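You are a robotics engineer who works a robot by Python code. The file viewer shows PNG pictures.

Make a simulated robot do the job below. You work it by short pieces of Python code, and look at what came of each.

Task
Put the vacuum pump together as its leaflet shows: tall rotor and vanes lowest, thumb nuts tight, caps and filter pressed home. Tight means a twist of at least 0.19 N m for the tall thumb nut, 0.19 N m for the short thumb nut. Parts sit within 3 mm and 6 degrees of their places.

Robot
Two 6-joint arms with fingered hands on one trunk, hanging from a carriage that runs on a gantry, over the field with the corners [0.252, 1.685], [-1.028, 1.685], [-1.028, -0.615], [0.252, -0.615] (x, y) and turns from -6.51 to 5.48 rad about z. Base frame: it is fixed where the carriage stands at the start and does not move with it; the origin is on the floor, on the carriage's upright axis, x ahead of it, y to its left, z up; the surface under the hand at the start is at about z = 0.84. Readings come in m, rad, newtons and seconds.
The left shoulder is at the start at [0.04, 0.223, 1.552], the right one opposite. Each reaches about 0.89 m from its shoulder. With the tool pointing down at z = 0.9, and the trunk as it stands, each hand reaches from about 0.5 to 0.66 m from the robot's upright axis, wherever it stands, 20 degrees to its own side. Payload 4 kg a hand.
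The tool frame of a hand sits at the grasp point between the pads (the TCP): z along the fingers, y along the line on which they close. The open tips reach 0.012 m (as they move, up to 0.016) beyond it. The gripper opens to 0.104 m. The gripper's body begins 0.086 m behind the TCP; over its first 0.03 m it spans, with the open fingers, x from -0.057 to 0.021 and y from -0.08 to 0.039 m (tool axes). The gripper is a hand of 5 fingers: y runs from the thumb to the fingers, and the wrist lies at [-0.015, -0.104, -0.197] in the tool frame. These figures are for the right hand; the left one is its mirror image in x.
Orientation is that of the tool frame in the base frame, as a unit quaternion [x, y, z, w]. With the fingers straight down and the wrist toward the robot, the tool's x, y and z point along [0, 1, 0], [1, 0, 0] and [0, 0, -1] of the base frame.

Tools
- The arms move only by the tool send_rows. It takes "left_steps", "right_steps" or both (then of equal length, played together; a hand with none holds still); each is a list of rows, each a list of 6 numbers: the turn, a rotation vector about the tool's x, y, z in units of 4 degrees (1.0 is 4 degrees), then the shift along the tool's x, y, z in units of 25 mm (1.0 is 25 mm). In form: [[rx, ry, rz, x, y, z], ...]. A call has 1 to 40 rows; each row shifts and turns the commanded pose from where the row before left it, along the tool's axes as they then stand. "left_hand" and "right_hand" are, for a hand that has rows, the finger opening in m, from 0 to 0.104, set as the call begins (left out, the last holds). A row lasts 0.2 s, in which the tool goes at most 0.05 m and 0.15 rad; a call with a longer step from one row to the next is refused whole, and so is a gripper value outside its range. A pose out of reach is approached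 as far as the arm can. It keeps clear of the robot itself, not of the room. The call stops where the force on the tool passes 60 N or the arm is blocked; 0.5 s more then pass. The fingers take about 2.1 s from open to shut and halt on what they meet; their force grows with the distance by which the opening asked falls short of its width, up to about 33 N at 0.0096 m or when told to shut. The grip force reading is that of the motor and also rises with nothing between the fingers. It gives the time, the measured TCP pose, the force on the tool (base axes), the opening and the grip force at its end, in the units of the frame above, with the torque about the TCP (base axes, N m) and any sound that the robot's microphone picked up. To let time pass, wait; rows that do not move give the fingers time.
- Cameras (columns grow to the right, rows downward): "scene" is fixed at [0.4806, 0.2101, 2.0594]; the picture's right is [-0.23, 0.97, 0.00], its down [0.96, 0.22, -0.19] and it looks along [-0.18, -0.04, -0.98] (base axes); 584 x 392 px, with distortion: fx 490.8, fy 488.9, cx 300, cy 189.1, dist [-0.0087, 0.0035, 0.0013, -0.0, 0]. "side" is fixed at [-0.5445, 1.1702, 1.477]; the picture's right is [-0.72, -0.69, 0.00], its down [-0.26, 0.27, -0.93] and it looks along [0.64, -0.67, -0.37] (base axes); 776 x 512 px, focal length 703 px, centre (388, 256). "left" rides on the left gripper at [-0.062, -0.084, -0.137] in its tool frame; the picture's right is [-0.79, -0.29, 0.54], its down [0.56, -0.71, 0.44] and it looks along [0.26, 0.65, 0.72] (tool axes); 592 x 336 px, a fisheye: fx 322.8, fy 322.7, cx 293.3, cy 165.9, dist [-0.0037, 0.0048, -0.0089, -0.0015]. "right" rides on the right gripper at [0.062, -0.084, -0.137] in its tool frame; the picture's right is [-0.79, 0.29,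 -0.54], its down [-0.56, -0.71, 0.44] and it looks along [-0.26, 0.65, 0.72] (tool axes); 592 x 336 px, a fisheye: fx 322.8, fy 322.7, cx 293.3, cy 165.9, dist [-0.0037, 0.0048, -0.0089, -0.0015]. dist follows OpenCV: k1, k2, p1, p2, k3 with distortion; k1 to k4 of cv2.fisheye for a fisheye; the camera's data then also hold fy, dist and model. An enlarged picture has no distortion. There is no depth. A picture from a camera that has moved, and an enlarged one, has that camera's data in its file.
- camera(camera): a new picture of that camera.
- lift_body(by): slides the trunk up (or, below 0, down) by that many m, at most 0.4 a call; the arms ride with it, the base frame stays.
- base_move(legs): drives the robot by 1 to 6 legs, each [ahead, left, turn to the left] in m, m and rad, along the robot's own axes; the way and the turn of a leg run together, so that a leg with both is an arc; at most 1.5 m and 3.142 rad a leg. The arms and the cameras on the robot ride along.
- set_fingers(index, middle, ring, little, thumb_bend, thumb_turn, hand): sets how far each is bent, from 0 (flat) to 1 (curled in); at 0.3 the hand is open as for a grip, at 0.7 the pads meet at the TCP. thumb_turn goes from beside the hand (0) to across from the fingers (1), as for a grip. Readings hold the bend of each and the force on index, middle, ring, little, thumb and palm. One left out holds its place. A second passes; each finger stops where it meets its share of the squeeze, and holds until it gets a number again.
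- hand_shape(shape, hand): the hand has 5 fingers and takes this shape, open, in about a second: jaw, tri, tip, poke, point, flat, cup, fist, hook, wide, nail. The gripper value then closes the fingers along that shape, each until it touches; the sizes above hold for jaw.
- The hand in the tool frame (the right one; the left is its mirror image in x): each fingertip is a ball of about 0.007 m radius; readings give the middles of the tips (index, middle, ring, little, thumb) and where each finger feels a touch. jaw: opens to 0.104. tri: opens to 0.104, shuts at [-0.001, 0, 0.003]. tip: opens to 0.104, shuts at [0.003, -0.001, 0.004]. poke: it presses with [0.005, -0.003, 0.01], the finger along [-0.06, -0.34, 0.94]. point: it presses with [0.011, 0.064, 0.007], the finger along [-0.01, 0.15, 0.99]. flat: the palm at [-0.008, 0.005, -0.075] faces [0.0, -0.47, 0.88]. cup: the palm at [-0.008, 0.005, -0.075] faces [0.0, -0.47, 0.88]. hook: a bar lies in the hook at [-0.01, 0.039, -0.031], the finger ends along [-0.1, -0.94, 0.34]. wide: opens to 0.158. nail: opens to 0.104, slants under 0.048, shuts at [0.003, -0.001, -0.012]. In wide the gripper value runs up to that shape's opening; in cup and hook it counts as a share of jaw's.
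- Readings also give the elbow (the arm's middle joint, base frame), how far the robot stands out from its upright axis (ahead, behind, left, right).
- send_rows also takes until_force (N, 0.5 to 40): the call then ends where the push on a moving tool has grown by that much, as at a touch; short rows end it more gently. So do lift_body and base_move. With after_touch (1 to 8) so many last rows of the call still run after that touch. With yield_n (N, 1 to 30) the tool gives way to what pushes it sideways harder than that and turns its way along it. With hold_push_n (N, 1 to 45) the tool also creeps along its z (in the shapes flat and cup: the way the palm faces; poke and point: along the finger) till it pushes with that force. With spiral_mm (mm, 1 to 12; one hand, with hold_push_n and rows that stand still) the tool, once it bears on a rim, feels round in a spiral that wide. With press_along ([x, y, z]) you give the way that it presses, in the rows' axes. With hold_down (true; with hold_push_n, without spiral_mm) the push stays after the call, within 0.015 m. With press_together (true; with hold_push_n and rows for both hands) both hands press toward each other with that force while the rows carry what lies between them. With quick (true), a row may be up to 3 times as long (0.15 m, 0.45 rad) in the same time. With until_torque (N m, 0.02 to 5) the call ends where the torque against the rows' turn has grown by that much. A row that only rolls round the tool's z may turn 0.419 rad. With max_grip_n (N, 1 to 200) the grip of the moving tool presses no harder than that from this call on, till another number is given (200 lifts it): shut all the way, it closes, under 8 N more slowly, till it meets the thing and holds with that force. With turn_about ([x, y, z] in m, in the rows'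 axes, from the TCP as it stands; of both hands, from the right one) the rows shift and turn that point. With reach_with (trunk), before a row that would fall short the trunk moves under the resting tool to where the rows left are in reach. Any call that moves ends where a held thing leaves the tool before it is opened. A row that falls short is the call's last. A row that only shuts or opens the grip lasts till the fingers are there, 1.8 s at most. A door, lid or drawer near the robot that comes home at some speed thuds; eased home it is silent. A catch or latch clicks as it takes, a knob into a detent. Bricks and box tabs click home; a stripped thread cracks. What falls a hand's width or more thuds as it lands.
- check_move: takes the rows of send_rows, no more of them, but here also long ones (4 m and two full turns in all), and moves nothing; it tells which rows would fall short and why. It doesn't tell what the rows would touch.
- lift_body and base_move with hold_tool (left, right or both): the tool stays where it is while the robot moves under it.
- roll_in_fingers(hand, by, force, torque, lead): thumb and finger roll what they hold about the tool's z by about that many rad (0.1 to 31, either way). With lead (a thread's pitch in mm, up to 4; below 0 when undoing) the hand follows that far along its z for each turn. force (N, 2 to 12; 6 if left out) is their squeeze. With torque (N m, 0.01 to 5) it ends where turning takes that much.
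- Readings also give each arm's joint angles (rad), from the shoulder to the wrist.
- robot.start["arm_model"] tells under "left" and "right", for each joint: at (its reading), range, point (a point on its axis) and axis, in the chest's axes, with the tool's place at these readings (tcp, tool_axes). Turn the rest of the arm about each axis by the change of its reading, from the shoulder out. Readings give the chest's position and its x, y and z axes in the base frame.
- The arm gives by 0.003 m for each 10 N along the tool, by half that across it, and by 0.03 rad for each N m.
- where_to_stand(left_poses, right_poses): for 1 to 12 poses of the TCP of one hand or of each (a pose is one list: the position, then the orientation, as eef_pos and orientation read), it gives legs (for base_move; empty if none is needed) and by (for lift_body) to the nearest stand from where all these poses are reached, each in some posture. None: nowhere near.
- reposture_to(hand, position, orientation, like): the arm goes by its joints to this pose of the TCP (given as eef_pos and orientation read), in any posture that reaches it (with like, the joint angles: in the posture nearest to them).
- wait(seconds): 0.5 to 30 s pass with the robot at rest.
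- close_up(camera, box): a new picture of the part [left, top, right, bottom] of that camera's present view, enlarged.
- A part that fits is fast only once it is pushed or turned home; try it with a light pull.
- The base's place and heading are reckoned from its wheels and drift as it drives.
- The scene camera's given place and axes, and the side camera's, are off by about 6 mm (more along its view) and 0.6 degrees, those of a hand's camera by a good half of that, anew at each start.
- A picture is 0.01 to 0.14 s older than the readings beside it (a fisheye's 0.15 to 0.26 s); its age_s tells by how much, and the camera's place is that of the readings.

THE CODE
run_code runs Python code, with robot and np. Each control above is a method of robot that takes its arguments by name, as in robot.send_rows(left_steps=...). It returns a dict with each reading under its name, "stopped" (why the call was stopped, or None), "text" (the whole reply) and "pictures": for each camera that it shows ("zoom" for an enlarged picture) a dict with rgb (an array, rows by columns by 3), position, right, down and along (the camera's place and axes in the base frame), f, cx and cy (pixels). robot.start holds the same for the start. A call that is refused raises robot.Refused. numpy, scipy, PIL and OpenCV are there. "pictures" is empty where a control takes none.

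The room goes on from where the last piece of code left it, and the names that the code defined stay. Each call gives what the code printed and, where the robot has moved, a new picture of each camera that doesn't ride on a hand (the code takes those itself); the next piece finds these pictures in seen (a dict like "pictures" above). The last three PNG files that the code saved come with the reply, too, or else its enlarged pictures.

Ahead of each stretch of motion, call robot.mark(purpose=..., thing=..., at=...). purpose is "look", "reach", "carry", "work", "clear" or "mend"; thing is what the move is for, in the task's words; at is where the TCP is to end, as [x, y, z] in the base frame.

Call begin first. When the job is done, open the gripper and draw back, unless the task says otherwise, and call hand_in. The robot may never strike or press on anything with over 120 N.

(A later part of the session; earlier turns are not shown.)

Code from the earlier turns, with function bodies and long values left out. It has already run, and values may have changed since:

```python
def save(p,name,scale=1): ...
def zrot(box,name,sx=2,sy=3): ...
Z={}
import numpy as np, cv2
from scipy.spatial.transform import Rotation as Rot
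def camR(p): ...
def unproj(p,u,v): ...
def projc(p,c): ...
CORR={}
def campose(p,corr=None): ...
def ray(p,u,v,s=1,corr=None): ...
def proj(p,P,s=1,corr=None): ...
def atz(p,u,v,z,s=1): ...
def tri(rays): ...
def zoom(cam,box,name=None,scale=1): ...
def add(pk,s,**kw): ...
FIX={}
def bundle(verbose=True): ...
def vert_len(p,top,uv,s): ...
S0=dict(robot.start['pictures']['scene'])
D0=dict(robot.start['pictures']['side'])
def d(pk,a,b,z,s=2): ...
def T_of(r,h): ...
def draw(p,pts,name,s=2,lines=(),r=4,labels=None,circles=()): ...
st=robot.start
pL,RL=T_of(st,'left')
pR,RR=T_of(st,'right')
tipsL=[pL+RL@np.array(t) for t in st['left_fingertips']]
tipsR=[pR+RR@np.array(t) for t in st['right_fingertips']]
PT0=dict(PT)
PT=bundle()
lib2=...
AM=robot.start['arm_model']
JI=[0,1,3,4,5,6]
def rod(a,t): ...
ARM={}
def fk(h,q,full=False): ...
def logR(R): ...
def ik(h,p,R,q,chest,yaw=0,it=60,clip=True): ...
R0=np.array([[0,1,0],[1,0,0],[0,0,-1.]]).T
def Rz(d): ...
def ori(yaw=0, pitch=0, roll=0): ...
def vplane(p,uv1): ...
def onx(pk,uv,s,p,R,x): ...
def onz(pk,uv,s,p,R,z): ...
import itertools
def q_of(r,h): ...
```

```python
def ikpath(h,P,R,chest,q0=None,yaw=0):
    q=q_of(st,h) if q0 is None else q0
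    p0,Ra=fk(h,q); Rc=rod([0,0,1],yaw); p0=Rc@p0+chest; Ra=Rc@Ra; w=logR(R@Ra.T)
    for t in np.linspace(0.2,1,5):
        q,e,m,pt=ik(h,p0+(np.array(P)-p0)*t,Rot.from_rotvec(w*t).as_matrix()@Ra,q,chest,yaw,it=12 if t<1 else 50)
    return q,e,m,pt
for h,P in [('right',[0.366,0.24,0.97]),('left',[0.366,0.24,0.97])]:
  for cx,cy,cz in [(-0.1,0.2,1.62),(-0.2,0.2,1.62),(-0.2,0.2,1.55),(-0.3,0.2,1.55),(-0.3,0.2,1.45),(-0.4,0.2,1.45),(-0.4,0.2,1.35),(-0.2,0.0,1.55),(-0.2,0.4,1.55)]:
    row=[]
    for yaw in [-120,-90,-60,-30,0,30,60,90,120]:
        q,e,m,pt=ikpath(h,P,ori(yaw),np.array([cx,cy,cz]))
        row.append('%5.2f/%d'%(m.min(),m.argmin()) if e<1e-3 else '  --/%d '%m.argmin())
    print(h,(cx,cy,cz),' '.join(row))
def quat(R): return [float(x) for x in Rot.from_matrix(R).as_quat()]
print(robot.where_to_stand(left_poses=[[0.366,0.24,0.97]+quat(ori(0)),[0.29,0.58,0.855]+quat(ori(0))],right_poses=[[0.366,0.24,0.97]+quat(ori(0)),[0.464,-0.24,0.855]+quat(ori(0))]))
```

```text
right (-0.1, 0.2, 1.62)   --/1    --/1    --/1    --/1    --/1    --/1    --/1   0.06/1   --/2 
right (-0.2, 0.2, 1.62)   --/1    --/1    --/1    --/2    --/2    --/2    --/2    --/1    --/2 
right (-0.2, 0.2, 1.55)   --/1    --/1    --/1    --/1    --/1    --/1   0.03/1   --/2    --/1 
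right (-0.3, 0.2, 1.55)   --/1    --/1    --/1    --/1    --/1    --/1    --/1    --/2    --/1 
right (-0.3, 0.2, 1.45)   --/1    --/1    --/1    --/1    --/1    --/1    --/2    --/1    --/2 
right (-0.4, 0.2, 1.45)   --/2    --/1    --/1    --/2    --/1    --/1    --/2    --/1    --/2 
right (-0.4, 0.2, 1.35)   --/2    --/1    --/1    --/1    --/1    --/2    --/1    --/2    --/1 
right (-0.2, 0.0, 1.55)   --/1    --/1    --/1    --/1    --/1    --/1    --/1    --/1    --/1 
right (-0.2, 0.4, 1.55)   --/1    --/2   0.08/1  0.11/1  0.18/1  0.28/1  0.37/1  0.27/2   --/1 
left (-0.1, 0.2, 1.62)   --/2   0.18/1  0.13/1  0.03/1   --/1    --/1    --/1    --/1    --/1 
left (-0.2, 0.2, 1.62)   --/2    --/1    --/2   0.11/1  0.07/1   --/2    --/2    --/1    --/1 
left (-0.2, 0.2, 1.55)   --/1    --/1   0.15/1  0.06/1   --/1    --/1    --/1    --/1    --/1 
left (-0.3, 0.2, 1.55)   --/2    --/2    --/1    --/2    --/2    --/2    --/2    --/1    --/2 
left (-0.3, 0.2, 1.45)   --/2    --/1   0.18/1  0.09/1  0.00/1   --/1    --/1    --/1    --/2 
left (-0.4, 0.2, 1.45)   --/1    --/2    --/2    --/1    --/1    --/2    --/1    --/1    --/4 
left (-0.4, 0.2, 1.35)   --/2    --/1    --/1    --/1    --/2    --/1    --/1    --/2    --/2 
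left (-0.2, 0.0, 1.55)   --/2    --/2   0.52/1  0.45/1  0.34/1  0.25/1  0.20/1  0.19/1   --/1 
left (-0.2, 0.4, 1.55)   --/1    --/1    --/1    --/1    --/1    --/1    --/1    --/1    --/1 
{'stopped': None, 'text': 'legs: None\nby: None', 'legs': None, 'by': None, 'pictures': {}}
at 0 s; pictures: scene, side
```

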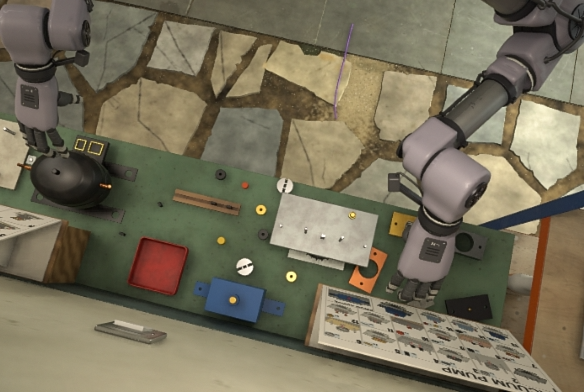

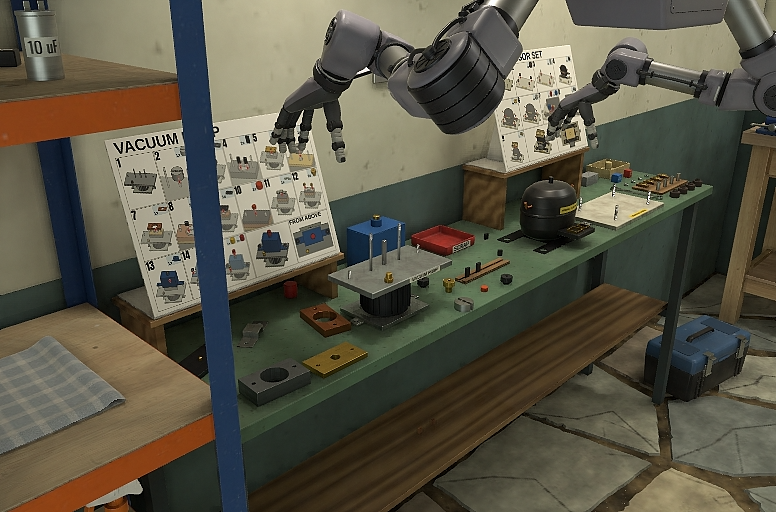

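```python
lib3=r'''
def rodN(a,t):
    K=np.array([[0,-a[2],a[1]],[a[2],0,-a[0]],[-a[1],a[0],0]]); return np.eye(3)+np.sin(t)[:,None,None]*K+(1-np.cos(t))[:,None,None]*(K@K)
def fkN(h,q):
    A=ARM[h]; N=len(q); R=np.tile(np.eye(3),(N,1,1)); t=np.zeros((N,3)); axs=[];pts=[]
    for i in range(6):
        axs.append(R@A['ax'][i]); pts.append(R@A['pt'][i]+t)
        Ri=rodN(A['ax'][i],q[:,i]-A['q0'][i]); t=t+np.einsum('nij,nj->ni',R,A['pt'][i]-Ri@A['pt'][i]); R=R@Ri
    return R@A['tcp']+t,R@A['R'],np.stack(axs,1),np.stack(pts,1)
def ikN(h,P,R,q,it=40):
    # P,R in chest axes
    A=ARM[h]; q=np.array(np.broadcast_to(q,(len(P),6)),float); R=np.broadcast_to(R,(len(P),3,3))
    for k in range(it):
        pp,RR,ax,pt=fkN(h,q); e=np.concatenate([P-pp,0.3*Rot.from_matrix(R@RR.transpose(0,2,1)).as_rotvec()],1)
        J=np.concatenate([np.cross(ax,pp[:,None]-pt),0.3*ax],2).transpose(0,2,1)
        lam=1e-3 if k<it-10 else 1e-5
        dq=np.einsum('nji,nj->ni',J,np.linalg.solve(J@J.transpose(0,2,1)+lam*np.eye(6),e[...,None])[...,0])
        s=np.abs(dq).max(1,keepdims=True); dq*=np.minimum(1,0.25/np.maximum(s,1e-9))
        q=np.clip(q+dq,A['rng'][:,0],A['rng'][:,1])
    pp,RR,ax,pt=fkN(h,q); e=np.concatenate([P-pp,0.3*Rot.from_matrix(R@RR.transpose(0,2,1)).as_rotvec()],1)
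    J=np.concatenate([np.cross(ax,pp[:,None]-pt),0.3*ax],2)
    sv=np.linalg.svd(J,compute_uv=False)[:,-1]
    m=np.minimum(q-A['rng'][:,0],A['rng'][:,1]-q).min(1)
    return q,np.linalg.norm(e,axis=1),m,sv,pt
'''
open('lib3.py','w').write(lib3); exec(lib3)
xs=np.arange(0.2,0.81,0.05); ys=np.arange(-0.1,0.86,0.05)
X,Y=np.meshgrid(xs,ys,indexing='ij')
qs=np.array([-0.1,0.4,1.8,0.2,-0.8,0.3])
for dz in [-0.58,-0.68,-0.76]:
  for yaw in [0]:
    P=np.stack([X.ravel(),Y.ravel(),np.full(X.size,dz)],1)
    q,e,m,sv,pt=ikN('left',P,ori(yaw),qs)
    print('dz',dz,'yaw',yaw); print('     '+' '.join('%3d'%round(100*y) for y in ys))
    for i,x in enumerate(xs):
        print('%.2f '%x+' '.join(('%2d'%min(99,round(100*m[i*len(ys)+j]))+('*' if sv[i*len(ys)+j]<0.03 else ' ')) if e[i*len(ys)+j]<1e-3 else ' . ' for j in range(len(ys))))
```

```text
dz -0.58 yaw 0
     -10  -5   0   5  10  15  20  25  30  35  40  45  50  55  60  65  70  75  80  85
0.20  .   .   .   .   .   .   9  31  33  30  26  23  22* 23* 23* 26* 66   .   .   . 
0.25  .   .   .   .   .   .  10  31  47  44  42  39  37  38  41* 54* 76   .   .   . 
0.30  .   .   .   .   .   .  13  32  52  59  57  56  55  57  62  74  89   .   .   . 
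0.35  .   .   .   .   .   .  15  33  51  67  72  73  74  77  83  97  72   .   .   . 
0.40  .   .   .   .   .   3  18  34  50  65  80  89  92  97  99  94   .   .   .   . 
0.45  .   .   .   .   .   7  20  34  48  62  75  87  97  99  99  64   .   .   .   . 
0.50  .   .   .   .   1  11  23  35  47  60  71  81  90  97  71   .   .   .   .   . 
0.55  .   .   .   .   5  15  25  36  47  57  67  76  84  66   .   .   .   .   .   . 
0.60  .   .   .   3  10  18  27  36  46  55  64  72  40*  .   .   .   .   .   .   . 
0.65  .   .   .   9* 14  21  29  37  45  53  25*  .   .   .   .   .   .   .   .   . 
0.70  .   .   .   .   .   .   .   .   .   .   .   .   .   .   .   .   .   .   .   . 
0.75  .   .   .   .   .   .   .   .   .   .   .   .   .   .   .   .   .   .   .   . 
0.80  .   .   .   .   .   .   .   .   .   .   .   .   .   .   .   .   .   .   .   . 
dz -0.68 yaw 0
     -10  -5   0   5  10  15  20  25  30  35  40  45  50  55  60  65  70  75  80  85
0.20  .   .   .   .   .   7  20  34  49  49  49  50  53  58* 70  65   .   .   .   . 
0.25  .   .   .   .   .   8  21  34  48  61  61  63  66  72  83  55*  .   .   .   . 
0.30  .   .   .   .   .  10  22  35  48  61  73  77  80  87  92   .   .   .   .   . 
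0.35  .   .   .   .   2  12  23  35  47  60  71  82  91  99  74   .   .   .   .   . 
0.40  .   .   .   .   5  14  24  35  47  58  69  79  88  85   .   .   .   .   .   . 
0.45  .   .   .   1   8  16  26  36  46  57  66  76  83  46*  .   .   .   .   .   . 
0.50  .   .   2   6  11  19  27  36  46  55  64  73  30*  .   .   .   .   .   .   . 
0.55  .   .   .  12* 15* 21  29  37  45  54  47*  .   .   .   .   .   .   .   .   . 
0.60  .   .   .   .   .   .   .   .   .   .   .   .   .   .   .   .   .   .   .   . 
0.65  .   .   .   .   .   .   .   .   .   .   .   .   .   .   .   .   .   .   .   . 
0.70  .   .   .   .   .   .   .   .   .   .   .   .   .   .   .   .   .   .   .   . 
0.75  .   .   .   .   .   .   .   .   .   .   .   .   .   .   .   .   .   .   .   . 
0.80  .   .   .   .   .   .   .   .   .   .   .   .   .   .   .   .   .   .   .   . 
dz -0.76 yaw 0
     -10  -5   0   5  10  15  20  25  30  35  40  45  50  55  60  65  70  75  80  85
0.20  .   2  10  18  27*  .   .  36* 47* 58  69* 73* 81* 57*  .   .   .   .   .   . 
0.25  .   2   9  16* 25* 34*  .  36* 46  57  68  80  90* 33*  .   .   .   .   .   . 
0.30  .   3   9  15* 22* 28* 28* 36  46  56  67  77  77*  .   .   .   .   .   .   . 
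0.35  .   5* 10  16* 21* 25* 28* 36  46  56  66  76  48*  .   .   .   .   .   .   . 
0.40  .   .  13* 18* 23* 28* 30* 37  45  55  64  53*  .   .   .   .   .   .   .   . 
0.45  .   .   .   .  27* 35*  .  37* 45  54*  .   .   .   .   .   .   .   .   .   . 
0.50  .   .   .   .   .   .   .   .   .   .   .   .   .   .   .   .   .   .   .   . 
0.55  .   .   .   .   .   .   .   .   .   .   .   .   .   .   .   .   .   .   .   . 
0.60  .   .   .   .   .   .   .   .   .   .   .   .   .   .   .   .   .   .   .   . 
0.65  .   .   .   .   .   .   .   .   .   .   .   .   .   .   .   .   .   .   .   . 
0.70  .   .   .   .   .   .   .   .   .   .   .   .   .   .   .   .   .   .   .   . 
0.75  .   .   .   .   .   .   .   .   .   .   .   .   .   .   .   .   .   .   .   . 
0.80  .   .   .   .   .   .   .   .   .   .   .   .   .   .   .   .   .   .   .   .
at 0 s; pictures: none, as the robot has not moved
```

```python
import time
LP={'rotT':([0.471,0.076,0.858],ori(47,8)),'pumpLo':([0.366,0.24,0.955],ori(12,8)),'pumpHi':([0.366,0.24,1.06],ori(0)),
'grey':([0.2875,0.58,0.858],ori(-4)),'vT2':([0.337,-0.04,0.868],ori(0)),'vT2hi':([0.337,-0.04,0.93],ori(0)),'brass':([0.28,0.452,0.852],ori(0)),'rotS':([0.252,0.121,0.852],ori(85)),
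'orange':([0.375,0.43,0.852],ori(78)),'black':([0.42,0.617,0.852],ori(22)),'vcap':([0.273,0.022,0.852],ori(0)),'brk':([0.44,0.48,0.852],ori(36))}
def scan(h,poses,G,seed):
    out={}
    for n,(P,R) in poses.items():
        Rc=Rot.from_rotvec(np.outer(np.radians(G[:,2]),[0,0,1])).as_matrix()
        Pc=np.einsum('nji,nj->ni',Rc,np.array(P)-G[:,[0,1,3]]); RR=Rc.transpose(0,2,1)@R
        q,e,m,sv,pt=ikN(h,Pc,RR,seed,it=36)
        el=np.einsum('nij,nj->ni',Rc,pt[:,2])+G[:,[0,1,3]]
        out[n]=(np.where(e<1e-3,np.minimum(m,sv*6),-10*e),q,el,m,sv)
    return out
G=np.array(list(itertools.product(np.arange(-0.35,0.06,0.05),np.arange(-0.25,0.41,0.05),[-60,-45,-30,-15,0],[1.35,1.42,1.49,1.55])))
t0=time.time(); out=scan('left',LP,G,qs); print(len(G),time.time()-t0)
def best(out,G,names,k=6):
    S=np.array([out[n][0] for n in names]).min(0)
    for i in np.argsort(-S)[:k]: print(G[i],round(S[i],3),{n:round(float(out[n][0][i]),2) for n in out})
best(out,G,list(LP)); print()
best(out,G,[n for n in LP if n not in('black',)]); print()
best(out,G,[n for n in LP if n not in('black','vT2','vT2hi','vcap','rotS')])
```

```text
2520 16.94760012626648
[ -0.15   0.05 -30.     1.49] 0.016 {'rotT': 0.32, 'pumpLo': 0.66, 'pumpHi': 0.29, 'grey': 0.09, 'vT2': 0.09, 'vT2hi': 0.02, 'brass': 0.02, 'rotS': 0.16, 'orange': 0.68, 'black': 0.11, 'vcap': 0.1, 'brk': 0.54}
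[ -0.3    0.05 -30.     1.35] -0.103 {'rotT': 0.13, 'pumpLo': 0.64, 'pumpHi': 0.33, 'grey': -0.02, 'vT2': 0.23, 'vT2hi': 0.2, 'brass': 0.07, 'rotS': 0.13, 'orange': 0.52, 'black': -0.1, 'vcap': 0.24, 'brk': 0.43}
[ -0.25   0.05 -30.     1.42] -0.135 {'rotT': 0.15, 'pumpLo': 0.69, 'pumpHi': 0.34, 'grey': 0.18, 'vT2': 0.18, 'vT2hi': 0.15, 'brass': 0.26, 'rotS': 0.26, 'orange': 0.58, 'black': -0.14, 'vcap': 0.19, 'brk': 0.46}
[ -0.15   0.3  -60.     1.49] -0.154 {'rotT': -0.15, 'pumpLo': 0.5, 'pumpHi': 0.27, 'grey': 0.01, 'vT2': 0.23, 'vT2hi': 0.2, 'brass': 0.23, 'rotS': 0.22, 'orange': 0.4, 'black': 0.21, 'vcap': 0.16, 'brk': 0.53}
[ -0.1    0.3  -60.     1.49] -0.184 {'rotT': 0.22, 'pumpLo': 0.35, 'pumpHi': 0.22, 'grey': -0.18, 'vT2': 0.15, 'vT2hi': 0.1, 'brass': 0.18, 'rotS': 0.13, 'orange': 0.38, 'black': 0.13, 'vcap': 0.07, 'brk': 0.45}
[ -0.1    0.35 -60.     1.49] -0.201 {'rotT': -0.2, 'pumpLo': 0.28, 'pumpHi': 0.32, 'grey': 0.03, 'vT2': 0.14, 'vT2hi': 0.09, 'brass': 0.28, 'rotS': 0.11, 'orange': 0.32, 'black': 0.2, 'vcap': 0.06, 'brk': 0.56}

[ -0.25   0.05 -30.     1.42] 0.145 {'rotT': 0.15, 'pumpLo': 0.69, 'pumpHi': 0.34, 'grey': 0.18, 'vT2': 0.18, 'vT2hi': 0.15, 'brass': 0.26, 'rotS': 0.26, 'orange': 0.58, 'black': -0.14, 'vcap': 0.19, 'brk': 0.46}
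[ -0.2   -0.   -30.     1.49] 0.038 {'rotT': 0.23, 'pumpLo': 0.68, 'pumpHi': 0.23, 'grey': 0.07, 'vT2': 0.23, 'vT2hi': 0.19, 'brass': 0.04, 'rotS': 0.3, 'orange': 0.51, 'black': -0.5, 'vcap': 0.25, 'brk': 0.25}
[ -0.25  -0.05 -15.     1.35] 0.025 {'rotT': 0.3, 'pumpLo': 0.68, 'pumpHi': 0.42, 'grey': 0.28, 'vT2': 0.07, 'vT2hi': 0.02, 'brass': 0.35, 'rotS': 0.2, 'orange': 0.52, 'black': -0.68, 'vcap': 0.12, 'brk': 0.28}
[ -0.15   0.05 -30.     1.49] 0.016 {'rotT': 0.32, 'pumpLo': 0.66, 'pumpHi': 0.29, 'grey': 0.09, 'vT2': 0.09, 'vT2hi': 0.02, 'brass': 0.02, 'rotS': 0.16, 'orange': 0.68, 'black': 0.11, 'vcap': 0.1, 'brk': 0.54}
[ -0.3    0.05 -30.     1.35] -0.017 {'rotT': 0.13, 'pumpLo': 0.64, 'pumpHi': 0.33, 'grey': -0.02, 'vT2': 0.23, 'vT2hi': 0.2, 'brass': 0.07, 'rotS': 0.13, 'orange': 0.52, 'black': -0.1, 'vcap': 0.24, 'brk': 0.43}
[ -0.2   -0.05 -15.     1.42] -0.061 {'rotT': 0.28, 'pumpLo': 0.69, 'pumpHi': 0.45, 'grey': 0.24, 'vT2': 0.05, 'vT2hi': -0.06, 'brass': 0.33, 'rotS': 0.18, 'orange': 0.54, 'black': -0.63, 'vcap': 0.1, 'brk': 0.3}

[ -0.25  -0.05 -15.     1.35] 0.275 {'rotT': 0.3, 'pumpLo': 0.68, 'pumpHi': 0.42, 'grey': 0.28, 'vT2': 0.07, 'vT2hi': 0.02, 'brass': 0.35, 'rotS': 0.2, 'orange': 0.52, 'black': -0.68, 'vcap': 0.12, 'brk': 0.28}
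[ -0.2   -0.05 -15.     1.42] 0.237 {'rotT': 0.28, 'pumpLo': 0.69, 'pumpHi': 0.45, 'grey': 0.24, 'vT2': 0.05, 'vT2hi': -0.06, 'brass': 0.33, 'rotS': 0.18, 'orange': 0.54, 'black': -0.63, 'vcap': 0.1, 'brk': 0.3}
[ -0.25  -0.   -15.     1.35] 0.227 {'rotT': 0.23, 'pumpLo': 0.62, 'pumpHi': 0.32, 'grey': 0.29, 'vT2': -0.12, 'vT2hi': -0.46, 'brass': 0.44, 'rotS': 0.1, 'orange': 0.58, 'black': -0.24, 'vcap': -0.01, 'brk': 0.44}
[ -0.2   -0.   -15.     1.42] 0.219 {'rotT': 0.22, 'pumpLo': 0.58, 'pumpHi': 0.45, 'grey': 0.24, 'vT2': -0.19, 'vT2hi': -0.66, 'brass': 0.43, 'rotS': 0.08, 'orange': 0.6, 'black': -0.24, 'vcap': -0.03, 'brk': 0.46}
[ -0.15  -0.05 -15.     1.42] 0.217 {'rotT': 0.24, 'pumpLo': 0.55, 'pumpHi': 0.28, 'grey': 0.22, 'vT2': -0.16, 'vT2hi': -0.65, 'brass': 0.26, 'rotS': 0.12, 'orange': 0.67, 'black': -0.25, 'vcap': 0.03, 'brk': 0.51}
[ -0.1   -0.05 -15.     1.49] 0.209 {'rotT': 0.24, 'pumpLo': 0.66, 'pumpHi': 0.31, 'grey': 0.21, 'vT2': -0.02, 'vT2hi': -0.6, 'brass': 0.21, 'rotS': 0.12, 'orange': 0.64, 'black': -0.31, 'vcap': 0.06, 'brk': 0.42}
at 0 s; pictures: none, as the robot has not moved
```

```python
LP['black']=([0.41,0.612,0.852],ori(22)); LP['rotShi']=([0.252,0.121,0.95],ori(85)); LP['greyhi']=([0.2875,0.58,0.93],ori(-4)); LP['orangeB']=([0.375,0.43,0.852],ori(-102))
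G=np.array(list(itertools.product(np.arange(-0.28,-0.11,0.02),np.arange(-0.01,0.2,0.025),[-42,-36,-30,-24],[1.39,1.42,1.45,1.48])))
out=scan('left',LP,G,qs)
names=[n for n in LP if n not in('orangeB',)]
best(out,G,names,8)
S=np.array([out[n][0] for n in names]).min(0); i=np.argmax(S)
for n in LP: print(n,out[n][1][i],'elbow',out[n][2][i],round(out[n][3][i],2),round(out[n][4][i],3))
```

```text
[ -0.16    0.015 -24.      1.48 ] -0.081 {'rotT': 0.3, 'pumpLo': 0.67, 'pumpHi': 0.34, 'grey': 0.1, 'vT2': 0.07, 'vT2hi': -0.03, 'brass': 0.2, 'rotS': 0.16, 'orange': 0.64, 'black': -0.05, 'vcap': 0.09, 'brk': 0.49, 'rotShi': 0.08, 'greyhi': -0.08, 'orangeB': -0.53}
[ -0.14  -0.01 -24.     1.48] -0.14 {'rotT': 0.31, 'pumpLo': 0.65, 'pumpHi': 0.28, 'grey': 0.27, 'vT2': 0.08, 'vT2hi': 0.0, 'brass': 0.02, 'rotS': 0.17, 'orange': 0.65, 'black': -0.14, 'vcap': 0.11, 'brk': 0.46, 'rotShi': 0.1, 'greyhi': 0.06, 'orangeB': -0.46}
[ -0.18   0.04 -24.     1.48] -0.151 {'rotT': -0.01, 'pumpLo': 0.61, 'pumpHi': 0.4, 'grey': 0.1, 'vT2': 0.06, 'vT2hi': -0.03, 'brass': 0.29, 'rotS': 0.14, 'orange': 0.6, 'black': 0.0, 'vcap': 0.08, 'brk': 0.48, 'rotShi': 0.07, 'greyhi': -0.15, 'orangeB': -0.53}
[ -0.18    0.015 -30.      1.48 ] -0.156 {'rotT': 0.37, 'pumpLo': 0.7, 'pumpHi': 0.2, 'grey': 0.24, 'vT2': 0.17, 'vT2hi': 0.12, 'brass': -0.1, 'rotS': 0.25, 'orange': 0.61, 'black': -0.16, 'vcap': 0.19, 'brk': 0.43, 'rotShi': 0.19, 'greyhi': -0.05, 'orangeB': -0.8}
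[ -0.18    0.015 -24.      1.48 ] -0.161 {'rotT': 0.21, 'pumpLo': 0.69, 'pumpHi': 0.4, 'grey': 0.12, 'vT2': 0.1, 'vT2hi': 0.03, 'brass': 0.24, 'rotS': 0.18, 'orange': 0.58, 'black': -0.16, 'vcap': 0.12, 'brk': 0.42, 'rotShi': 0.12, 'greyhi': 0.04, 'orangeB': -0.77}
[ -0.24    0.015 -24.      1.42 ] -0.163 {'rotT': 0.16, 'pumpLo': 0.71, 'pumpHi': 0.43, 'grey': 0.15, 'vT2': 0.13, 'vT2hi': 0.09, 'brass': 0.32, 'rotS': 0.22, 'orange': 0.55, 'black': -0.16, 'vcap': 0.15, 'brk': 0.39, 'rotShi': 0.12, 'greyhi': -0.15, 'orangeB': -0.86}
[ -0.2     0.015 -24.      1.45 ] -0.163 {'rotT': 0.28, 'pumpLo': 0.69, 'pumpHi': 0.39, 'grey': 0.11, 'vT2': 0.1, 'vT2hi': 0.04, 'brass': 0.28, 'rotS': 0.19, 'orange': 0.6, 'black': -0.11, 'vcap': 0.12, 'brk': 0.46, 'rotShi': 0.13, 'greyhi': -0.16, 'orangeB': -0.74}
[ -0.22  -0.01 -24.     1.42] -0.216 {'rotT': 0.37, 'pumpLo': 0.65, 'pumpHi': 0.28, 'grey': 0.16, 'vT2': 0.14, 'vT2hi': 0.09, 'brass': 0.23, 'rotS': 0.25, 'orange': 0.58, 'black': -0.22, 'vcap': 0.17, 'brk': 0.41, 'rotShi': 0.11, 'greyhi': -0.11, 'orangeB': -0.89}
rotT [ 0.4692 -0.1019  0.527  -1.042  -1.0293  1.8639] elbow [0.1191 0.0966 1.1884] 0.3 0.056
pumpLo [-0.3252  0.2734  1.8178 -0.3435 -0.9241  0.9258] elbow [-0.0654  0.3187  1.1564] 0.67 0.116
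pumpHi [-0.3368  0.6194  2.1707  0.1397 -1.263   0.7917] elbow [-0.01    0.411   1.2056] 0.34 0.069
grey [-0.5865  0.9889  1.0908  2.0646 -0.207  -0.8759] elbow [0.0116 0.4974 1.3057] 0.57 0.016
vT2 [ 0.0183 -0.3331  1.2396 -0.8092 -0.7547  0.7847] elbow [-0.0454  0.0849  1.1554] 0.07 0.083
vT2hi [-0.0116 -0.4014  1.4796 -0.7494 -0.9094  0.5878] elbow [-0.0631  0.0688  1.1629] 0.0 0.101
brass [-0.6542  0.6984  1.3825  0.0229 -0.2085  0.9774] elbow [-0.0673  0.4601  1.2524] 0.5 0.033
rotS [-0.0398 -0.2462  1.2674 -0.8461 -1.5354  2.0914] elbow [-0.0513  0.119   1.1453] 0.16 0.13
orange [-0.0293  0.4435  1.1132 -0.2009 -1.2235  1.8453] elbow [0.0467 0.3288 1.1684] 0.78 0.106
black [ 0.2114  0.7881  0.3783  1.2272 -0.336  -0.3132] elbow [0.1401 0.3926 1.2491] 0.34 0.002
vcap [-0.2177 -0.3096  1.4461 -0.7545 -0.6875  0.7198] elbow [-0.113   0.1235  1.1534] 0.09 0.078
brk [ 0.0007  0.5886  0.9037  0.0176 -0.5986  1.1271] elbow [0.0728 0.3646 1.1938] 0.87 0.081
rotShi [-0.0779 -0.3185  1.6117 -0.9349 -1.7288  1.8517] elbow [-0.0722  0.1021  1.1518] 0.08 0.15
greyhi [-0.9133  1.0628  1.2369  0.3322  0.1523  1.0202] elbow [-0.0146  0.5235  1.3537] 0.24 0.003
orangeB [ 0.4481  0.7032  0.3703  1.2746 -1.5212 -2.3135] elbow [0.1866 0.3484 1.2565] 0.34 0.001
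at 0 s; pictures: none, as the robot has not moved
```

```python
LP.update({'vSA':([0.371,-0.171,0.85],ori(-41)),'vSB':([0.464,-0.241,0.85],ori(-10)),'vSBhi':([0.464,-0.241,0.93],ori(-10)),'blackD':([0.43,0.62,0.85],ori(22,5)),'brasshi':([0.28,0.452,0.95],ori(0))})
G=np.array(list(itertools.product(np.arange(-0.36,-0.11,0.04),np.arange(-0.36,0.21,0.04),[-36,-24,-12,0],[1.30,1.35,1.40,1.45])))
t0=time.time(); out=scan('left',LP,G,qs); print(len(G),time.time()-t0)
def best2(names,k=3,mask=None):
    S=np.array([out[n][0] for n in names]).min(0)
    if mask is not None: S=np.where(mask,S,-9)
    print(names)
    for i in np.argsort(-S)[:k]: print('  ',G[i],round(S[i],2),{n:round(float(out[n][0][i]),2) for n in out if out[n][0][i]>0.05})
pm=['pumpLo','pumpHi']
best2(pm+['rotT','grey','greyhi'])
best2(pm+['vT2','vT2hi','brass','brasshi','rotS','rotShi','orange'])
best2(pm+['rotT','grey','greyhi','vT2','vT2hi','brass','brasshi','rotS','rotShi','orange'])
best2(pm+['vSA','vSB','vSBhi'])
best2(pm+['black','blackD','vcap','brk'])
best2(pm+['black','blackD','brk'])
```

```text
1680 17.278536081314087
['pumpLo', 'pumpHi', 'rotT', 'grey', 'greyhi']
   [ -0.2   -0.04 -12.     1.4 ] 0.22 {'rotT': 0.22, 'pumpLo': 0.65, 'pumpHi': 0.46, 'grey': 0.28, 'brass': 0.41, 'rotS': 0.1, 'orange': 0.58, 'brk': 0.38, 'greyhi': 0.23}
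   [ -0.24  -0.08 -12.     1.35] 0.22 {'rotT': 0.29, 'pumpLo': 0.69, 'pumpHi': 0.44, 'grey': 0.22, 'vT2': 0.06, 'brass': 0.37, 'rotS': 0.21, 'orange': 0.48, 'vcap': 0.13, 'brk': 0.11, 'rotShi': 0.1, 'greyhi': 0.24}
   [ -0.28  -0.04 -12.     1.3 ] 0.21 {'rotT': 0.21, 'pumpLo': 0.65, 'pumpHi': 0.27, 'grey': 0.31, 'brass': 0.44, 'rotS': 0.14, 'orange': 0.48, 'brk': 0.21, 'greyhi': 0.22}
['pumpLo', 'pumpHi', 'vT2', 'vT2hi', 'brass', 'brasshi', 'rotS', 'rotShi', 'orange']
   [ -0.28  -0.   -24.     1.45] 0.18 {'pumpLo': 0.77, 'pumpHi': 0.58, 'grey': 0.11, 'vT2': 0.22, 'vT2hi': 0.19, 'brass': 0.32, 'rotS': 0.3, 'orange': 0.19, 'vcap': 0.26, 'rotShi': 0.18, 'greyhi': 0.2, 'brasshi': 0.19}
   [ -0.24  -0.12 -12.     1.4 ] 0.14 {'rotT': 0.24, 'pumpLo': 0.79, 'pumpHi': 0.53, 'vT2': 0.18, 'vT2hi': 0.14, 'brass': 0.33, 'rotS': 0.31, 'orange': 0.17, 'vcap': 0.27, 'rotShi': 0.18, 'vSA': 0.13, 'brasshi': 0.22}
   [-0.16 -0.24  0.    1.35] 0.13 {'rotT': 0.32, 'pumpLo': 0.66, 'pumpHi': 0.45, 'vT2': 0.17, 'vT2hi': 0.13, 'brass': 0.29, 'rotS': 0.36, 'orange': 0.2, 'vcap': 0.37, 'rotShi': 0.16, 'vSA': 0.06, 'brasshi': 0.31}
['pumpLo', 'pumpHi', 'rotT', 'grey', 'greyhi', 'vT2', 'vT2hi', 'brass', 'brasshi', 'rotS', 'rotShi', 'orange']
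   [ -0.2   -0.08 -12.     1.4 ] -0.12 {'rotT': 0.28, 'pumpLo': 0.68, 'pumpHi': 0.46, 'grey': 0.19, 'brass': 0.34, 'rotS': 0.19, 'orange': 0.52, 'vcap': 0.12, 'brk': 0.21, 'rotShi': 0.14, 'greyhi': 0.27}
   [ -0.24  -0.08 -12.     1.4 ] -0.18 {'rotT': 0.13, 'pumpLo': 0.76, 'pumpHi': 0.56, 'vT2': 0.1, 'vT2hi': 0.05, 'brass': 0.38, 'rotS': 0.23, 'orange': 0.32, 'vcap': 0.17, 'rotShi': 0.19, 'greyhi': 0.26, 'vSA': 0.07, 'brasshi': 0.23}
   [ -0.16  -0.08 -12.     1.45] -0.18 {'rotT': 0.27, 'pumpLo': 0.7, 'pumpHi': 0.43, 'brass': 0.29, 'rotS': 0.18, 'orange': 0.52, 'vcap': 0.11, 'brk': 0.19, 'rotShi': 0.11, 'greyhi': 0.28, 'brasshi': 0.11}
['pumpLo', 'pumpHi', 'vSA', 'vSB', 'vSBhi']
   [ -0.28  -0.32 -12.     1.35] 0.32 {'rotT': 0.12, 'pumpLo': 0.46, 'pumpHi': 0.35, 'vT2': 0.69, 'vT2hi': 0.72, 'rotS': 0.41, 'vcap': 0.77, 'rotShi': 0.14, 'vSA': 0.54, 'vSB': 0.32, 'vSBhi': 0.32}
   [ -0.28  -0.32 -12.     1.3 ] 0.32 {'rotT': 0.37, 'pumpLo': 0.42, 'pumpHi': 0.32, 'vT2': 0.73, 'vT2hi': 0.58, 'rotS': 0.27, 'vcap': 0.66, 'vSA': 0.55, 'vSB': 0.33, 'vSBhi': 0.32}
   [ -0.28  -0.36 -12.     1.35] 0.31 {'pumpLo': 0.39, 'pumpHi': 0.31, 'vT2': 0.8, 'vT2hi': 0.76, 'rotS': 0.46, 'vcap': 0.73, 'rotShi': 0.19, 'vSA': 0.62, 'vSB': 0.38, 'vSBhi': 0.4}
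['pumpLo', 'pumpHi', 'black', 'blackD', 'vcap', 'brk']
   [ -0.36   0.16 -36.     1.3 ] 0.24 {'pumpLo': 0.55, 'pumpHi': 0.25, 'vT2': 0.25, 'vT2hi': 0.24, 'orange': 0.36, 'black': 0.31, 'vcap': 0.24, 'brk': 0.46, 'blackD': 0.29}
   [ -0.32   0.12 -36.     1.35] 0.23 {'pumpLo': 0.65, 'pumpHi': 0.37, 'vT2': 0.26, 'vT2hi': 0.24, 'rotS': 0.1, 'orange': 0.44, 'black': 0.27, 'vcap': 0.25, 'brk': 0.48, 'blackD': 0.23}
   [ -0.32   0.12 -36.     1.3 ] 0.23 {'rotT': 0.09, 'pumpLo': 0.51, 'pumpHi': 0.3, 'vT2': 0.24, 'vT2hi': 0.23, 'orange': 0.3, 'black': 0.23, 'vcap': 0.23, 'brk': 0.47, 'vSA': 0.25, 'blackD': 0.25}
['pumpLo', 'pumpHi', 'black', 'blackD', 'brk']
   [ -0.2    0.2  -36.     1.45] 0.37 {'pumpLo': 0.41, 'pumpHi': 0.41, 'grey': 0.06, 'vT2': 0.06, 'brass': 0.46, 'rotS': 0.08, 'orange': 0.46, 'black': 0.43, 'brk': 0.72, 'orangeB': 0.4, 'blackD': 0.37, 'brasshi': 0.15}
   [ -0.24   0.12 -24.     1.4 ] 0.36 {'pumpLo': 0.44, 'pumpHi': 0.36, 'grey': 0.22, 'brass': 0.58, 'rotS': 0.05, 'orange': 0.51, 'black': 0.42, 'brk': 0.63, 'blackD': 0.36}
   [ -0.24   0.2  -36.     1.45] 0.36 {'pumpLo': 0.48, 'pumpHi': 0.46, 'grey': 0.1, 'vT2': 0.12, 'vT2hi': 0.07, 'brass': 0.54, 'rotS': 0.14, 'orange': 0.52, 'black': 0.41, 'vcap': 0.08, 'brk': 0.64, 'rotShi': 0.08, 'orangeB': 0.23, 'blackD': 0.36, 'brasshi': 0.24}
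at 0 s; pictures: none, as the robot has not moved
```

```python
lib4=r'''
# ---- hand model, left-hand tool frame (right: x mirrored)
CH=[np.array([[-0.012,0.029,-0.079],[-0.011,0.044,-0.036],[-0.011,0.0524,-0.011],[-0.0112,0.0582,0.0031]]),
    np.array([[0.008,0.034,-0.084],[0.01,0.0555,-0.039],[0.01,0.0627,-0.0102],[0.0098,0.059,0.0044]]),
    np.array([[0.028,0.032,-0.084],[0.031,0.052,-0.041],[0.031,0.060,-0.014],[0.0315,0.0594,0.0004]]),
    np.array([[0.047,0.0244,-0.079],[0.05,0.0388,-0.0475],[0.053,0.0475,-0.030],[0.0549,0.0546,-0.0186]]),
    np.array([[-0.005,-0.030,-0.095],[-0.003,-0.0428,-0.051],[-0.001,-0.0525,-0.018],[0.0004,-0.0597,0.0016]])]
SHUT=np.array([[-0.006,0.007,0.004],[0.01,0.007,0.004],[0.026,0.008,0],[0.045,0.009,-0.012],[0,-0.008,0.003]])
def tips_for(w):
    t=w/0.104; out=[]
    for c,s in zip(CH,SHUT):
        p=s+(c[3]-s)*t; L=np.linalg.norm(s-c[0])*(1-t)+np.linalg.norm(c[3]-c[0])*t
        d=p-c[0]; p[2]=c[0][2]+np.sqrt(L*L-d[0]**2-d[1]**2); out.append(p)
    return np.array(out)
def hand_spheres(tips,h='left',mirrored=False):
    tips=np.array(tips,float).copy()
    if h=='right' and mirrored: tips[:,0]*=-1
    S=[];N=[]
    for k,(c,t) in enumerate(zip(CH,tips)):
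        a=c[3]-c[0]; b=t-c[0]; La,Lb=np.linalg.norm(a),np.linalg.norm(b)
        if Lb>0.9*La or k==4:
            w=np.cross(a,b); s=np.linalg.norm(w); Rr=rod(w/s,np.arctan2(s,a@b)) if s>1e-9 else np.eye(3)
            ch=c[0]+(c-c[0])@Rr.T*(Lb/La)
        else:   # curled: equal bends in the finger's plane
            ls=np.linalg.norm(np.diff(c,axis=0),axis=1); bestv=None
            for bd in np.linspace(0,1.75,36):
                an=np.array([0,-bd,-1.7*bd]); v=np.cumsum(np.stack([ls*np.sin(an),ls*np.cos(an)],1),0)
                e=abs(np.linalg.norm(v[-1])-np.linalg.norm(b[1:]))
                if bestv is None or e<bestv[0]: bestv=(e,an,v)
            e,an,v=bestv; an=an+np.arctan2(b[1],b[2])-np.arctan2(*v[-1]); v=np.cumsum(np.stack([ls*np.sin(an),ls*np.cos(an)],1),0)
            ch=np.vstack([c[0],c[0]+np.column_stack([b[0]*np.cumsum(ls)/ls.sum(),v])])
        rad=[0.0115,0.0105,0.009,0.0072] if k<4 else [0.018,0.014,0.011,0.008]
        for j in range(3):
            for u in np.linspace(0,1,5)[:-1]: S.append([*(ch[j]*(1-u)+ch[j+1]*u),rad[j]*(1-u)+rad[j+1]*u]); N.append('imrlt'[k]+str(j))
        S.append([*ch[3],rad[3]]); N.append('imrlt'[k]+'T')
    for u in np.linspace(0,1,6):
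        for v in np.linspace(0,1,6):
            a=np.array([-0.010+0.056*v,0.018+0.008*np.sin(np.pi*v),-0.084-0.004*np.sin(np.pi*v)]); b=np.array([0.0+0.034*v,-0.05,-0.118])
            S.append([*(a*(1-u)+b*u),0.0125+0.005*u]); N.append('palm')
    for a in np.linspace(0,2*np.pi,13)[:-1]:
        S.append([*(np.array([0.015,-0.061,-0.137])+0.026*(np.cos(a)*np.array([1,0,0])+np.sin(a)*np.array([0,0.8,-0.6]))),0.012]); N.append('ring')
    S+= [[0.015,-0.085,-0.168,0.04],[0.015,-0.104,-0.197,0.058],[-0.066,-0.094,-0.148,0.021],[-0.04,-0.08,-0.143,0.01]]; N+=['wr0','wr','cam','camarm']
    S=np.array(S)
    if h=='right': S[:,0]*=-1
    return S,N
OB={}
def box(n,lo,hi): lo=np.array(lo,float);hi=np.array(hi,float); OB[n]=('b',(lo+hi)/2,(hi-lo)/2,np.eye(3))
def obox(n,c,size,R): OB[n]=('b',np.array(c,float),np.array(size)/2,R)
def cyl(n,xy,r,z0,z1): OB[n]=('c',np.array([xy[0],xy[1],(z0+z1)/2]),r,(z1-z0)/2)
def sdist(o,P):
    if o[0]=='b': q=np.abs((P-o[1])@o[3])-o[2]
    else: d=P-o[1]; q=np.stack([np.hypot(d[:,0],d[:,1])-o[2],np.abs(d[:,2])-o[3]],1)
    return np.linalg.norm(np.maximum(q,0),axis=1)+np.minimum(q.max(1),0)
def clear(SN,p,R,skip=(),k=3):
    S,N=SN; P=S[:,:3]@R.T+p; res=[]
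    for n,o in OB.items():
        if n in skip: continue
        d=sdist(o,P)-S[:,3]; i=d.argmin(); res.append((round(float(1000*d[i]),1),n,N[i]))
    return sorted(res)[:k]
'''
open('lib4.py','w').write(lib4); exec(lib4)
ZT=0.8405; ZP=0.9395
print('wall',atz(Z['c6'],0,503,ZT,2),atz(Z['c6'],600,647,ZT,2))
print('leaflet top',atz(S0,319,345,1.2),tri([ray(Z['s5'],851,108,1.5),ray(Z['l3'],916,164,2)]))
Z['t']=zoom('side',[100,105,300,237]); save(Z['t'],'a.png',1.5)
Z['t2']=zoom('scene',[10,120,160,260]); save(Z['t2'],'b.png',2)
Z['t3']=zoom('scene',[295,270,415,380]); save(Z['t3'],'c.png',2)
for n,p in PT.items(): print(n,p,end='; ')
```

```text
wall [ 0.6066 -0.0333  0.8405] [0.605  0.1048 0.8405]
leaflet top [0.57   0.2693 1.2   ] (array([0.4687, 0.2652, 0.945 ]), [np.float64(0.03), np.float64(0.03)])
bLB [0.5842 0.1398 0.9369]; bLF [0.5111 0.1392 0.9371]; bRB [0.584  0.0206 0.9372]; bRF [0.5111 0.0205 0.937 ]; bhL [0.5476 0.1782 0.845 ]; bhR [ 0.5477 -0.0177  0.8451]; bnip [0.5475 0.08   0.9615]; brc1 [0.4488 0.5443 0.8426]; brh1 [0.4441 0.5258 0.8436]; cLB [0.4058 0.3545 0.9395]; cLF [0.2839 0.3537 0.9395]; cRB [0.4062 0.1266 0.9393]; cRF [0.2838 0.1261 0.9392]; gBL [0.3187 0.6299 0.8665]; gFL [0.2621 0.6327 0.8666]; ghL [0.2901 0.6196 0.8667]; inlet [0.2997 0.295  0.9577]; knip [0.4408 0.6252 0.8564]; nutS1 [ 0.2619 -0.0437  0.8575]; nutS2 [0.3836 0.0985 0.8576]; nutT1 [0.3265 0.0795 0.8659]; nutT2 [0.4665 0.1905 0.8661]; oFL [0.4604 0.3849 0.8558]; oFR [0.4483 0.329  0.856 ]; oNL [0.3597 0.4067 0.856 ]; ohF [0.4433 0.3593 0.8562]; ohN [0.365  0.3764 0.8561]; rkBL [0.3525 0.0254 0.8468]; rkBR [ 0.3523 -0.1448  0.8466]; rkFL [0.3232 0.0248 0.847 ]; rkFR [ 0.3234 -0.1447  0.8468]; rotS [0.2519 0.1212 0.8556]; rotT [0.4708 0.0762 0.8658]; shaft [0.3658 0.2398 0.9907]; shortL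 [0.3625 0.338  0.9566]; shortR [0.3628 0.1421 0.9567]; tL0 [0.4491 0.3693 1.1862]; tL1 [0.451  0.3905 1.1853]; tL2 [0.4509 0.412  1.1893]; tL3 [0.4462 0.4357 1.208 ]; tL4 [0.3316 0.3809 1.188 ]; tR0 [ 0.3434 -0.3007  1.1133]; tR1 [ 0.3437 -0.3216  1.1129]; tR2 [ 0.3429 -0.3434  1.1159]; tR4 [ 0.225  -0.3123  1.115 ]; tallL [0.3627 0.2798 1.0178]; tallLb [0.3629 0.2799 0.9397]; tallR [0.3627 0.1999 1.0178]; tallRb [0.3627 0.2001 0.9396]; vSA [ 0.3705 -0.1709  0.8548]; vSB [ 0.4639 -0.2408  0.8548]; vT1 [0.3372 0.0007 0.8693]; vT2 [ 0.3374 -0.0395  0.8691]; vcap [0.2733 0.0225 0.8488]; yBR [0.3075 0.4001 0.8499]; yFR [0.2509 0.4007 0.8499]; ycap [0.4225 0.0024 0.8555]; yhR [0.2792 0.4124 0.8501];
at 0 s; pictures: a.png, b.png, c.png
```

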